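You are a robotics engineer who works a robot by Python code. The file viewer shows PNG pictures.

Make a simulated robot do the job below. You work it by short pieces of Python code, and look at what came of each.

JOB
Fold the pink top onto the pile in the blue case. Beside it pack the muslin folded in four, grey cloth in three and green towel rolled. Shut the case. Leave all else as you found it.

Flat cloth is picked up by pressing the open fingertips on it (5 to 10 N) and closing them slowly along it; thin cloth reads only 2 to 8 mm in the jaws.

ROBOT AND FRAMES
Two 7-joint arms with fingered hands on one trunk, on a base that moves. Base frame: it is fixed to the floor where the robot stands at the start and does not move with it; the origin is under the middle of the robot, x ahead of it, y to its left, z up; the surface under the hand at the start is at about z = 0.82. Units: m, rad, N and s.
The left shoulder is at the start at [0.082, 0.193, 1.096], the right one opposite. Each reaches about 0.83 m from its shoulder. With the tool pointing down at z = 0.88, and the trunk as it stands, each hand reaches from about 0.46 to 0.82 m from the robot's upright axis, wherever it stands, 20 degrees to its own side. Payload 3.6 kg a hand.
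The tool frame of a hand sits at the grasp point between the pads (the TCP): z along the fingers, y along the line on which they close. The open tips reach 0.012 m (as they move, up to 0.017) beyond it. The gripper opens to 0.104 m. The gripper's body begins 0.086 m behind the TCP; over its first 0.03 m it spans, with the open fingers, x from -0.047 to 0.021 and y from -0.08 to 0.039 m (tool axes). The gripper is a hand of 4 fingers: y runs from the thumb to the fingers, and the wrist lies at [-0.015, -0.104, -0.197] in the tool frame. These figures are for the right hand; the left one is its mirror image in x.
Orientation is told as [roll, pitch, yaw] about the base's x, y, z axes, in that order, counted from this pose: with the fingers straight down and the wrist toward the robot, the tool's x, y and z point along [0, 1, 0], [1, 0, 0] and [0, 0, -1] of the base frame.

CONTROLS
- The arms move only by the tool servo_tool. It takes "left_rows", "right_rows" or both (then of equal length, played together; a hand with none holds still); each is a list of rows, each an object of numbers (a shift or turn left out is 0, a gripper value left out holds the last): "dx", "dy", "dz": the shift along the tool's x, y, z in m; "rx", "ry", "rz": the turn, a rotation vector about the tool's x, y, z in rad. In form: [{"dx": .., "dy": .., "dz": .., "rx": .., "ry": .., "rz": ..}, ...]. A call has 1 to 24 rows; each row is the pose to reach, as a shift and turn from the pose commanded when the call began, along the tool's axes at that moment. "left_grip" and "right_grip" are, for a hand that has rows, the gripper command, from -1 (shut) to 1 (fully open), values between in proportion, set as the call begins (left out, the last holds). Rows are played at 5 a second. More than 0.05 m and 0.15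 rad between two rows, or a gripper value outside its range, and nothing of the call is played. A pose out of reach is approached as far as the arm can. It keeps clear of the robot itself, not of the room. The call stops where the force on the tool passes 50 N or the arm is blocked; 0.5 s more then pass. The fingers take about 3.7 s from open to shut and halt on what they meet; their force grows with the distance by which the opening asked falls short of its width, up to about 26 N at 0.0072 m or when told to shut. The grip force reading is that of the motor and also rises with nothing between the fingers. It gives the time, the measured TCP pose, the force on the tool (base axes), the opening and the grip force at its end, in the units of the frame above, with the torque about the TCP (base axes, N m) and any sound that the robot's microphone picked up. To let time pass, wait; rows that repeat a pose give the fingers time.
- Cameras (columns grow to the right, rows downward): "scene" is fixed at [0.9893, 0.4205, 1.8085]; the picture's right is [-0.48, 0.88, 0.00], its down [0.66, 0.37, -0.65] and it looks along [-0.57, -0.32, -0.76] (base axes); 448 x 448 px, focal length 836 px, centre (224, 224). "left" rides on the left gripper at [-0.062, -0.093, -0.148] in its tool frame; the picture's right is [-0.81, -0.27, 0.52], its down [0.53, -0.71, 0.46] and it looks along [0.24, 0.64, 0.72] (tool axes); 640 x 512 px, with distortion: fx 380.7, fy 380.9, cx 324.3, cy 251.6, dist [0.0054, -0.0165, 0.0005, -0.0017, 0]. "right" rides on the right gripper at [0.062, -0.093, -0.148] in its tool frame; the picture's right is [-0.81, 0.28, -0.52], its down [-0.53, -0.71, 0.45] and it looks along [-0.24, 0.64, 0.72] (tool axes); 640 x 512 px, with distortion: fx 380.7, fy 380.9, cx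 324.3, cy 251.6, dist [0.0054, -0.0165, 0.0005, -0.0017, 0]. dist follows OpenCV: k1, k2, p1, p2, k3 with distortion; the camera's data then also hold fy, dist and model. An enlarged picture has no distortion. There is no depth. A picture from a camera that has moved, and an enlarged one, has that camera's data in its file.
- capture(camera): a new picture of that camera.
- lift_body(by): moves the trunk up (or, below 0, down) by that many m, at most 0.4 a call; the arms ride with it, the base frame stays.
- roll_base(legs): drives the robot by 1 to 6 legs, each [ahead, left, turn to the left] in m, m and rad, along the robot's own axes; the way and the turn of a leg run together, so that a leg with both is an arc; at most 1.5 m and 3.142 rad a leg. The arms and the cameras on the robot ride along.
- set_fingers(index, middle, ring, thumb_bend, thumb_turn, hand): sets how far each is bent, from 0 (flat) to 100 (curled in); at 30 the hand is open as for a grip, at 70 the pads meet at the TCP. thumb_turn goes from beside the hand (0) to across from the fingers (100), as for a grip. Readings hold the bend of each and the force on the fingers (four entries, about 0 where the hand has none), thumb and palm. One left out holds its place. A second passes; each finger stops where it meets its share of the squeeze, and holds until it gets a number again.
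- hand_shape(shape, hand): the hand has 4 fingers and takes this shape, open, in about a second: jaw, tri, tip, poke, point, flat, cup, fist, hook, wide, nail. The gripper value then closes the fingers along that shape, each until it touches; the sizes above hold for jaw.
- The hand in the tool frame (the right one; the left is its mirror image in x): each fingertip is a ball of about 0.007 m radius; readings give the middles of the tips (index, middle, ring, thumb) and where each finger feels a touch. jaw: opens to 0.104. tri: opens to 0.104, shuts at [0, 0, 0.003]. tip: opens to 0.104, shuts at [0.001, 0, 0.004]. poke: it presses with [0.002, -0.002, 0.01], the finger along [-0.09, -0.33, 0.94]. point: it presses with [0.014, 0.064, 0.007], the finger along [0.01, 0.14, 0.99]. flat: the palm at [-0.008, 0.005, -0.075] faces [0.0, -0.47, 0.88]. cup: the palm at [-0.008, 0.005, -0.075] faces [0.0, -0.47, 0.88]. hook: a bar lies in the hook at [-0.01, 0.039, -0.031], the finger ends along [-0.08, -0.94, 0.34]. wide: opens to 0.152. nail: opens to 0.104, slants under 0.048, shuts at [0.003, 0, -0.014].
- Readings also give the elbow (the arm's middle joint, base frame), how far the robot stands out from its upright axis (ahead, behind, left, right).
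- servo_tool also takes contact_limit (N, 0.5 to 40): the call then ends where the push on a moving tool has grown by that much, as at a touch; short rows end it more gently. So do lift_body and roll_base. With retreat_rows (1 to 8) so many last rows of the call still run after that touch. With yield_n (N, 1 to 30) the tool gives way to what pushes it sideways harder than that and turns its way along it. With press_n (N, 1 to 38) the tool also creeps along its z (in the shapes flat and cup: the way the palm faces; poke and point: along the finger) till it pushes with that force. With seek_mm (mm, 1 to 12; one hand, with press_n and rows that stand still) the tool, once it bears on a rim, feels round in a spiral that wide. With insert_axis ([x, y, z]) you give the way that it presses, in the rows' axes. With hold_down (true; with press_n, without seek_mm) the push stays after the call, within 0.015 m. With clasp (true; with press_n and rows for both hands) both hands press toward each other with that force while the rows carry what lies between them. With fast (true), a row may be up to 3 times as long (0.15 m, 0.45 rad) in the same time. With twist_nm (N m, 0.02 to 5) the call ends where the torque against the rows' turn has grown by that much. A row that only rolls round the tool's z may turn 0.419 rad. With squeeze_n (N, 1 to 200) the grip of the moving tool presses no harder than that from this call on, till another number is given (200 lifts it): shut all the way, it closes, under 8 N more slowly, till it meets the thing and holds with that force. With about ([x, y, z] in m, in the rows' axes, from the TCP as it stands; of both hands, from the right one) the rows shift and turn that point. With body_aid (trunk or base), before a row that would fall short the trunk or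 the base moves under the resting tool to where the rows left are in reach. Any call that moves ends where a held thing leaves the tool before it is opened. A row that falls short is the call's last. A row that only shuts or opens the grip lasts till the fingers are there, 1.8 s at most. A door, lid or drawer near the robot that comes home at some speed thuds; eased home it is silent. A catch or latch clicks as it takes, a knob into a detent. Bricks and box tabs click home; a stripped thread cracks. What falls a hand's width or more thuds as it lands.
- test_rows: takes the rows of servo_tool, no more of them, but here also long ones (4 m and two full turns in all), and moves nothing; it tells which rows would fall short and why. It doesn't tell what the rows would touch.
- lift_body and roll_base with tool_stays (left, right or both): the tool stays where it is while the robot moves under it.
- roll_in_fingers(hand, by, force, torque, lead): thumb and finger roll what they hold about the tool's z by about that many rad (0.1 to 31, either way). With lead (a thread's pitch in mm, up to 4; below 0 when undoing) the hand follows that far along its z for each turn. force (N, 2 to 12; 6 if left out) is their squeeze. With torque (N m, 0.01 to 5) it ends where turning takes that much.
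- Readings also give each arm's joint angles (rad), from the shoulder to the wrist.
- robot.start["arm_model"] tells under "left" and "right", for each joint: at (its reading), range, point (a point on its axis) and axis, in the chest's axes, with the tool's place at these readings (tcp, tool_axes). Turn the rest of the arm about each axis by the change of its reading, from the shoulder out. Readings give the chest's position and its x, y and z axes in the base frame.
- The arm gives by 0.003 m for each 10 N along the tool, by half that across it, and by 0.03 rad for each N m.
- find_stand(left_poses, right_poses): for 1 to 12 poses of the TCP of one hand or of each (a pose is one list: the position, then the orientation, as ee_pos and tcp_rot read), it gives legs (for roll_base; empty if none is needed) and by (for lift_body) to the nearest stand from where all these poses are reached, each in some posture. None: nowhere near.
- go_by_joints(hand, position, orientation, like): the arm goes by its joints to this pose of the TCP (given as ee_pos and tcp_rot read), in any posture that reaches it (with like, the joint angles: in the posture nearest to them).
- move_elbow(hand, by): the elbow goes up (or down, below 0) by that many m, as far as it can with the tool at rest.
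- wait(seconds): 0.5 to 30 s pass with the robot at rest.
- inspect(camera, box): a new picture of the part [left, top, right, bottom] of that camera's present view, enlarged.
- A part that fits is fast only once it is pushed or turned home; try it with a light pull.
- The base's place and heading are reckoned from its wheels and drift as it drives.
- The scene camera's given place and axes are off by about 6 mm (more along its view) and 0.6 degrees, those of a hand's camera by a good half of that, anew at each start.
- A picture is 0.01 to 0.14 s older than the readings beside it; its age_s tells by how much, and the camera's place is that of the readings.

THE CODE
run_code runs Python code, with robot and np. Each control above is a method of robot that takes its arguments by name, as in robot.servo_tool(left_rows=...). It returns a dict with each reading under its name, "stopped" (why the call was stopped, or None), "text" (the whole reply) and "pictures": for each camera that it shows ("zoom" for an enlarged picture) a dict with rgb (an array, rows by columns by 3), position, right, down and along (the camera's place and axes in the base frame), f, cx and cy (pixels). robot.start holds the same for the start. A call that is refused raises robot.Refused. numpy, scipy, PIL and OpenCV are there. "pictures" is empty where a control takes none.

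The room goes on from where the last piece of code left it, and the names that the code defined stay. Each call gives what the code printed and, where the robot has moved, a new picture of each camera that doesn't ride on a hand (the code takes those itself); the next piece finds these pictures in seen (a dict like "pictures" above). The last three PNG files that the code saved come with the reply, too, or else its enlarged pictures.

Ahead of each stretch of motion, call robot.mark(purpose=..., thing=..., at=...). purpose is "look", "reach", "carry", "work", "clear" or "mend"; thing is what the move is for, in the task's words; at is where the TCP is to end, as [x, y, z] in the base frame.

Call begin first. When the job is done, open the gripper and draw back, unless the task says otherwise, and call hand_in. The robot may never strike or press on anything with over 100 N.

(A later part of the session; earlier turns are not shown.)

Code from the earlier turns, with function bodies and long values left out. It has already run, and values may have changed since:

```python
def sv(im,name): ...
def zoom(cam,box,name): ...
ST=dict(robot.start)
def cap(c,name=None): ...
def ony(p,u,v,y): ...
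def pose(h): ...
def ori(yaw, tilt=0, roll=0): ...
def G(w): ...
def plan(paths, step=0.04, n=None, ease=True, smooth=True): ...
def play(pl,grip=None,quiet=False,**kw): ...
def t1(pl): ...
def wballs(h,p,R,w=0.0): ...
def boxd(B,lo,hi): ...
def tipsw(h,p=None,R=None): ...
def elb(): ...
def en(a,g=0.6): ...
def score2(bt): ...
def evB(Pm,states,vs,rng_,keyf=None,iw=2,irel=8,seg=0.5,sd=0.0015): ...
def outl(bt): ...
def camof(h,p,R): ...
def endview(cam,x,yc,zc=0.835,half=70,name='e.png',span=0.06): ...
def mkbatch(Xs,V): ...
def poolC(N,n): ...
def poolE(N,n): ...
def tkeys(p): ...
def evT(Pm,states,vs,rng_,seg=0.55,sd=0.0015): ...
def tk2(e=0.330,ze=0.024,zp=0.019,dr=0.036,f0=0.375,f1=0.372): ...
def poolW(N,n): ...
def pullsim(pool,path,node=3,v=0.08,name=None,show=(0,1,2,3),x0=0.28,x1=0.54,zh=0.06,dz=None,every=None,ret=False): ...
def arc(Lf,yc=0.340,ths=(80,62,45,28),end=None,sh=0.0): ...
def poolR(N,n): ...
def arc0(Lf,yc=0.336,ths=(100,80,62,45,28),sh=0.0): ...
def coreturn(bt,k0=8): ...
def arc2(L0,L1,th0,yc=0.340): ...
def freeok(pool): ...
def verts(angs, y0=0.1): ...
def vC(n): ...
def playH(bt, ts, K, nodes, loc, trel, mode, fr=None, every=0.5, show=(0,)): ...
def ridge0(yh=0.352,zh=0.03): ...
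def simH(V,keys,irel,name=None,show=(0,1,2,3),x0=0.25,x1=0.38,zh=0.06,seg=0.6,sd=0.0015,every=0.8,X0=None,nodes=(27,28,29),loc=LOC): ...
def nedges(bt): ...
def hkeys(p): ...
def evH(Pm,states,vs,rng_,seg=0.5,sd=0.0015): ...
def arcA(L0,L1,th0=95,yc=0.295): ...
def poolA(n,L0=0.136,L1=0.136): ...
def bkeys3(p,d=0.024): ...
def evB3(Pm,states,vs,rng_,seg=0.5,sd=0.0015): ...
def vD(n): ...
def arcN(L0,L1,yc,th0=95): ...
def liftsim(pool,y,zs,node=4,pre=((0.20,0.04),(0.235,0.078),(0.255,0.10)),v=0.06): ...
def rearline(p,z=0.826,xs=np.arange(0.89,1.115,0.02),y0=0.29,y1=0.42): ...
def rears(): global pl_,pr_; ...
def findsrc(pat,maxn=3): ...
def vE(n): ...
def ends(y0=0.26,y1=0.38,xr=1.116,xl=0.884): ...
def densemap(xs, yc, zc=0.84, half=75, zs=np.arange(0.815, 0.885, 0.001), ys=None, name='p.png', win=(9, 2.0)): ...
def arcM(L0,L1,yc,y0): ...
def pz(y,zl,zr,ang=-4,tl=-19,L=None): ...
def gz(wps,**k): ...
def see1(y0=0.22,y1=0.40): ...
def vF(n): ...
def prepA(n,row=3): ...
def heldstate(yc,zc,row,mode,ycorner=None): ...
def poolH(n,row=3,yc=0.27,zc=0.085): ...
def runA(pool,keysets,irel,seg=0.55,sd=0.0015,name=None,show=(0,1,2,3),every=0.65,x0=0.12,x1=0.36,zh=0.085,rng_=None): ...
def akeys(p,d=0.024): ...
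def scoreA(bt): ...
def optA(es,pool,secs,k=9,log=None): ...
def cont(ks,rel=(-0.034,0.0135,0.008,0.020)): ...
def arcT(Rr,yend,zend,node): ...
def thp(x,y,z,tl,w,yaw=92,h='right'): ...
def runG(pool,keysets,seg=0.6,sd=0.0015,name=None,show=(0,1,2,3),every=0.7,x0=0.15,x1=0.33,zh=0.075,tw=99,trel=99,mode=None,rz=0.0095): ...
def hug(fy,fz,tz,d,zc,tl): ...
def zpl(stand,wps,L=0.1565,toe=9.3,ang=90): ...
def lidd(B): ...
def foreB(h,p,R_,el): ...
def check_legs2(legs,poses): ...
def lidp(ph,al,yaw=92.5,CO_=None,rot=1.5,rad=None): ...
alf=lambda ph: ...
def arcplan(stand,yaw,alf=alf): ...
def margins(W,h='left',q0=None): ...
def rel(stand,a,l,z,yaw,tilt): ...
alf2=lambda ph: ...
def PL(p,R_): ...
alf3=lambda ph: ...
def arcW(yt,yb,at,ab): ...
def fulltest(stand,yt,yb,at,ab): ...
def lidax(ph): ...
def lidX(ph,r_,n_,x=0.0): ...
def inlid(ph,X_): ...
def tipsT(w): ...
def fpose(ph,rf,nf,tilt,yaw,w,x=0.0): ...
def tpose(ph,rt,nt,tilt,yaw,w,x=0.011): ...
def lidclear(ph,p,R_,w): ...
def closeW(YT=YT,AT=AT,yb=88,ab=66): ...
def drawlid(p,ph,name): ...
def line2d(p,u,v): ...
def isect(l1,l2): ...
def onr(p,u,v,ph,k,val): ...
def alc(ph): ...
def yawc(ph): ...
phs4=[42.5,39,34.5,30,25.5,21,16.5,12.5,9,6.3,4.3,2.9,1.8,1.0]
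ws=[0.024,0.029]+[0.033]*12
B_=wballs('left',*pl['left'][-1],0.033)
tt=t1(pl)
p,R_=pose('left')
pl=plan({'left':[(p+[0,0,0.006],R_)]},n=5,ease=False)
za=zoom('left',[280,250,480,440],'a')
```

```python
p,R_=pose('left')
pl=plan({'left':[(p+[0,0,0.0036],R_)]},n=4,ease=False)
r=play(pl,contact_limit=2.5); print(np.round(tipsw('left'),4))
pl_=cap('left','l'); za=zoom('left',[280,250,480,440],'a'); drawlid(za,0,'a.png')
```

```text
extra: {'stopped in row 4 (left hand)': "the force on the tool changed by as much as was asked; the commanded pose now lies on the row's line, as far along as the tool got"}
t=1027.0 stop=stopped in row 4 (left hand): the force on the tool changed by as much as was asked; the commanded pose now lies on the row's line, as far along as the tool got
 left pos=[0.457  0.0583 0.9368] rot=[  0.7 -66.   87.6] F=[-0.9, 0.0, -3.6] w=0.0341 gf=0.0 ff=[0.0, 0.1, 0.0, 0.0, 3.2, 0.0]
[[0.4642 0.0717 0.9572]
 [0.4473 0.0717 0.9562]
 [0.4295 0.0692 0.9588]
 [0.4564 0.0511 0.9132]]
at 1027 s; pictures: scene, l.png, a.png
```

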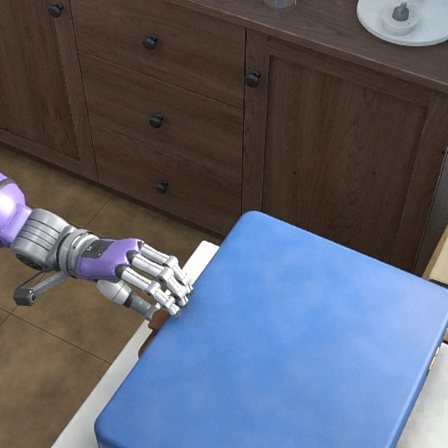

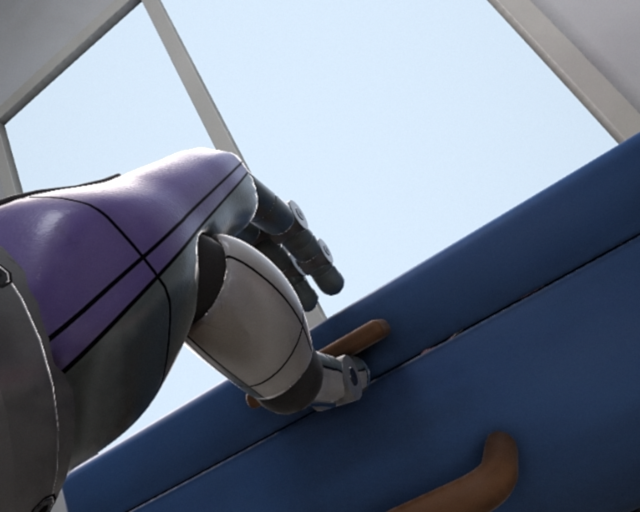

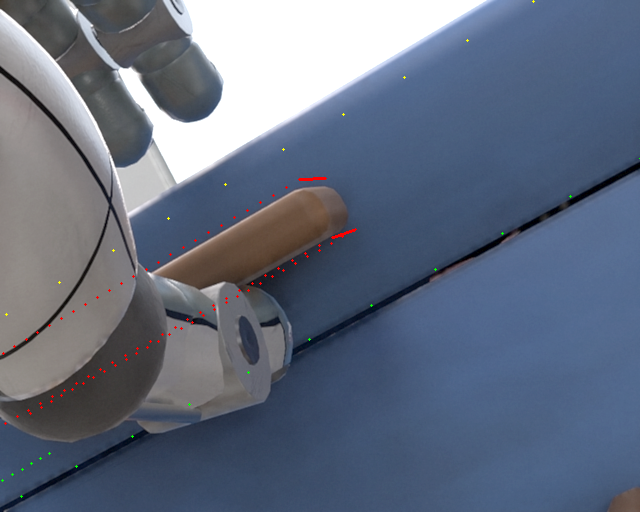

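```python
print('handle root',np.round(ony(pl_,500,440,0.06),3))
p,R_=pose('left')
W=[(p+[0,-0.005,-0.004],R_),(p+[-0.004,-0.035,-0.002],ori(88,64)),(np.array([0.43,-0.01,0.985]),ori(90,48)),(np.array([0.40,-0.02,1.06]),ori(96,22))]
pl=plan({'left':W},step=0.025)
n_=len(pl['left'])
for i,(q_,Rq) in enumerate(pl['left']):
    w_=min(0.08,0.034+0.0056*(i+1)); B_=wballs('left',q_,Rq,w_)
    print(np.round(q_,3),[x[0] for x in lidclear(0,q_,Rq,w_)],round(boxd(B_,[0.38,0.01,0.83],[0.52,0.065,0.875]).min(),3))
tt=t1(pl); print(tt)
```

```text
handle root [0.499 0.06  0.861]
[0.457 0.045 0.933] [0.0048, 0.0081, 0.0081] 0.024
[0.453 0.022 0.935] [0.0246, 0.0231, 0.0231] 0.024
[0.448 0.01  0.943] [0.0358, 0.0356, 0.0356] 0.033
[0.442 0.001 0.956] [0.0511, 0.0502, 0.0502] 0.05
[ 0.435 -0.006  0.972] [0.0629, 0.0649, 0.0649] 0.068
[ 0.43  -0.01   0.986] [0.0741, 0.0768, 0.0768] 0.084
[ 0.425 -0.013  0.998] [0.0846, 0.0865, 0.0865] 0.097
[ 0.42  -0.015  1.009] [0.0958, 0.0959, 0.0959] 0.111
[ 0.415 -0.017  1.021] [0.1067, 0.1043, 0.1043] 0.125
[ 0.41  -0.018  1.032] [0.1176, 0.1122, 0.1122] 0.139
[ 0.406 -0.019  1.043] [0.1287, 0.1198, 0.1198] 0.152
[ 0.402 -0.02   1.054] [0.1368, 0.127, 0.127] 0.166
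[ 0.4  -0.02  1.06] [0.141, 0.1309, 0.1309] 0.173
['every row is in reach']
at 1027 s; pictures: scene
```

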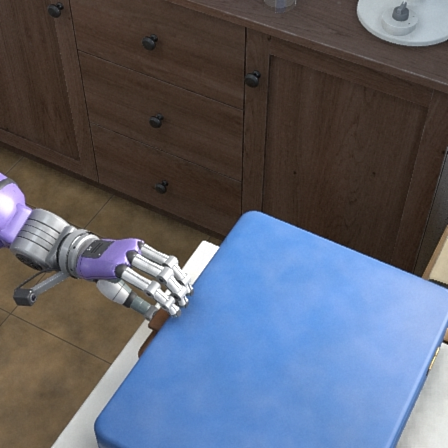

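```python
robot.mark(purpose='clear',thing='the lid of the blue case',at=[0.40,-0.02,1.06])
pl['left'][0]=(p+[0,-0.009,-0.005],R_)
r=play(pl,grip={'left':G(0.08)}); elb()
pl_=cap('left','l'); pr_=cap('right','r')
```

```text
t=1029.9 stop=None
 left pos=[ 0.3999 -0.0206  1.0611] rot=[ -0.1 -21.8  96.1] F=[-1.1, 0.0, 0.1] w=0.0801 gf=0.1 ff=[0.0, 0.0, 0.0, 0.0, 0.0, 0.0]
elbows [0.539, -0.44, 1.266] [1.273, 0.11, 1.105]
at 1030 s; pictures: scene, l.png, r.png
```

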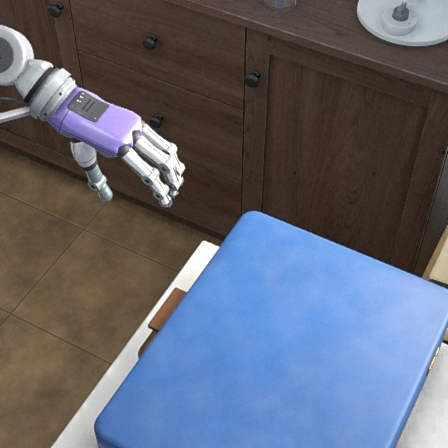

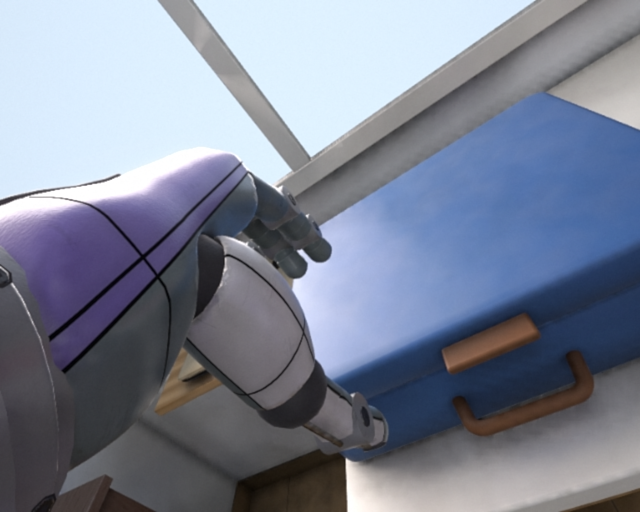

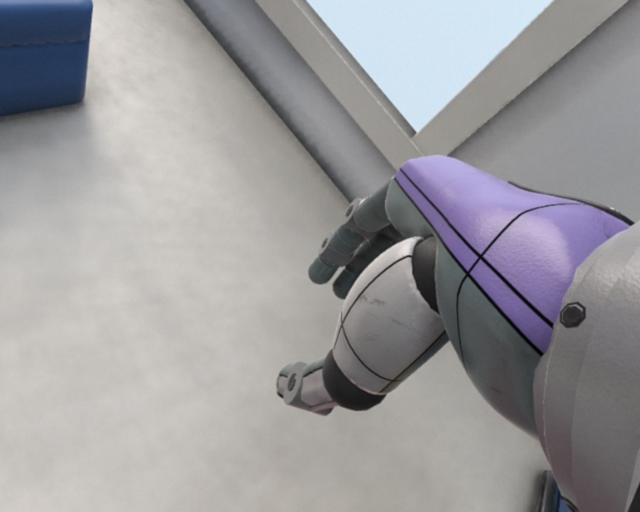

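```python
s0=robot.start['pictures']['scene']; s1=cap('scene')
sv(np.hstack([np.asarray(s0['rgb']),np.asarray(s1['rgb'])]),'o.png')
za=zoom('left',[380,260,640,468],'a'); sv(en(za['rgb'],0.7),'a.png')
zb=zoom('right',[0,0,150,120],'b'); sv(en(zb['rgb'],0.7),'b.png')
```

```text
at 1030 s; pictures: o.png, a.png, b.png
```

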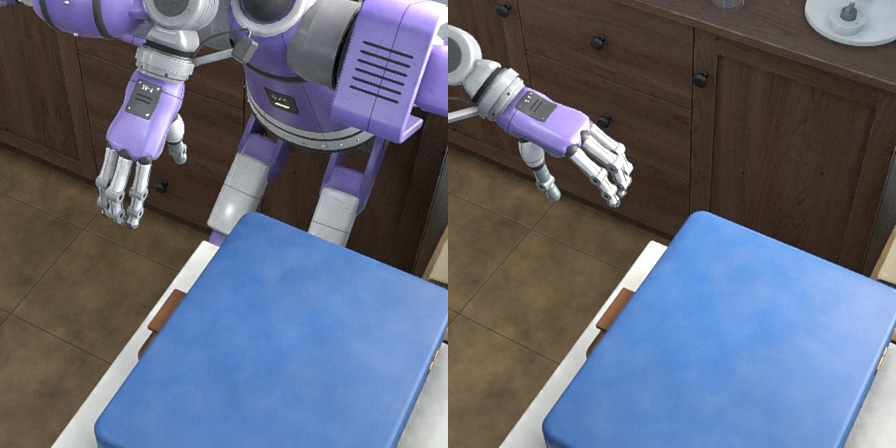

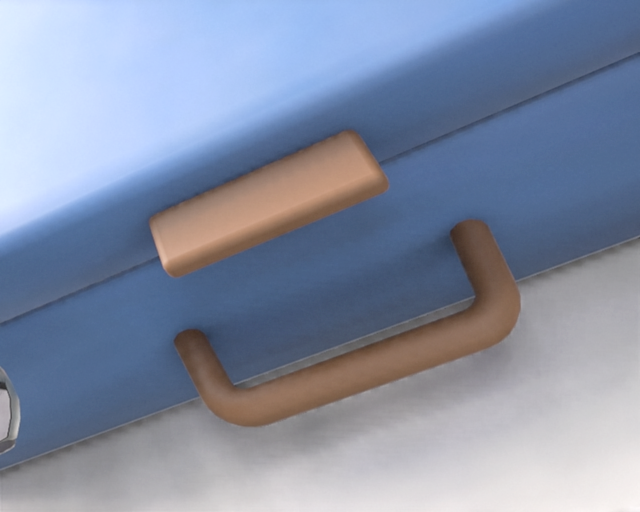

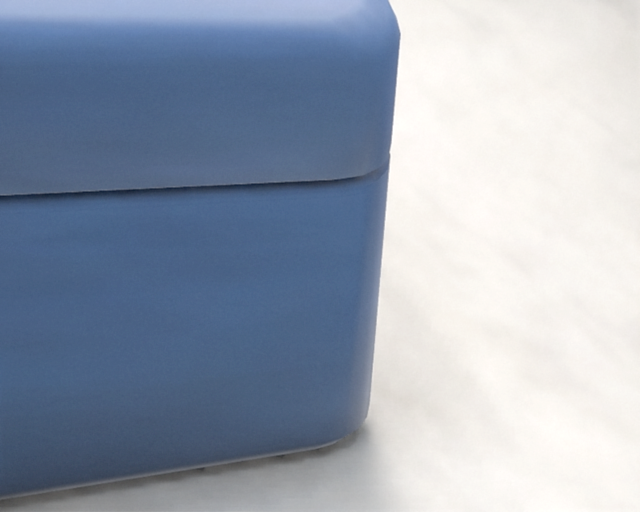

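Request:
hand_in()

```text
Handed in.
```

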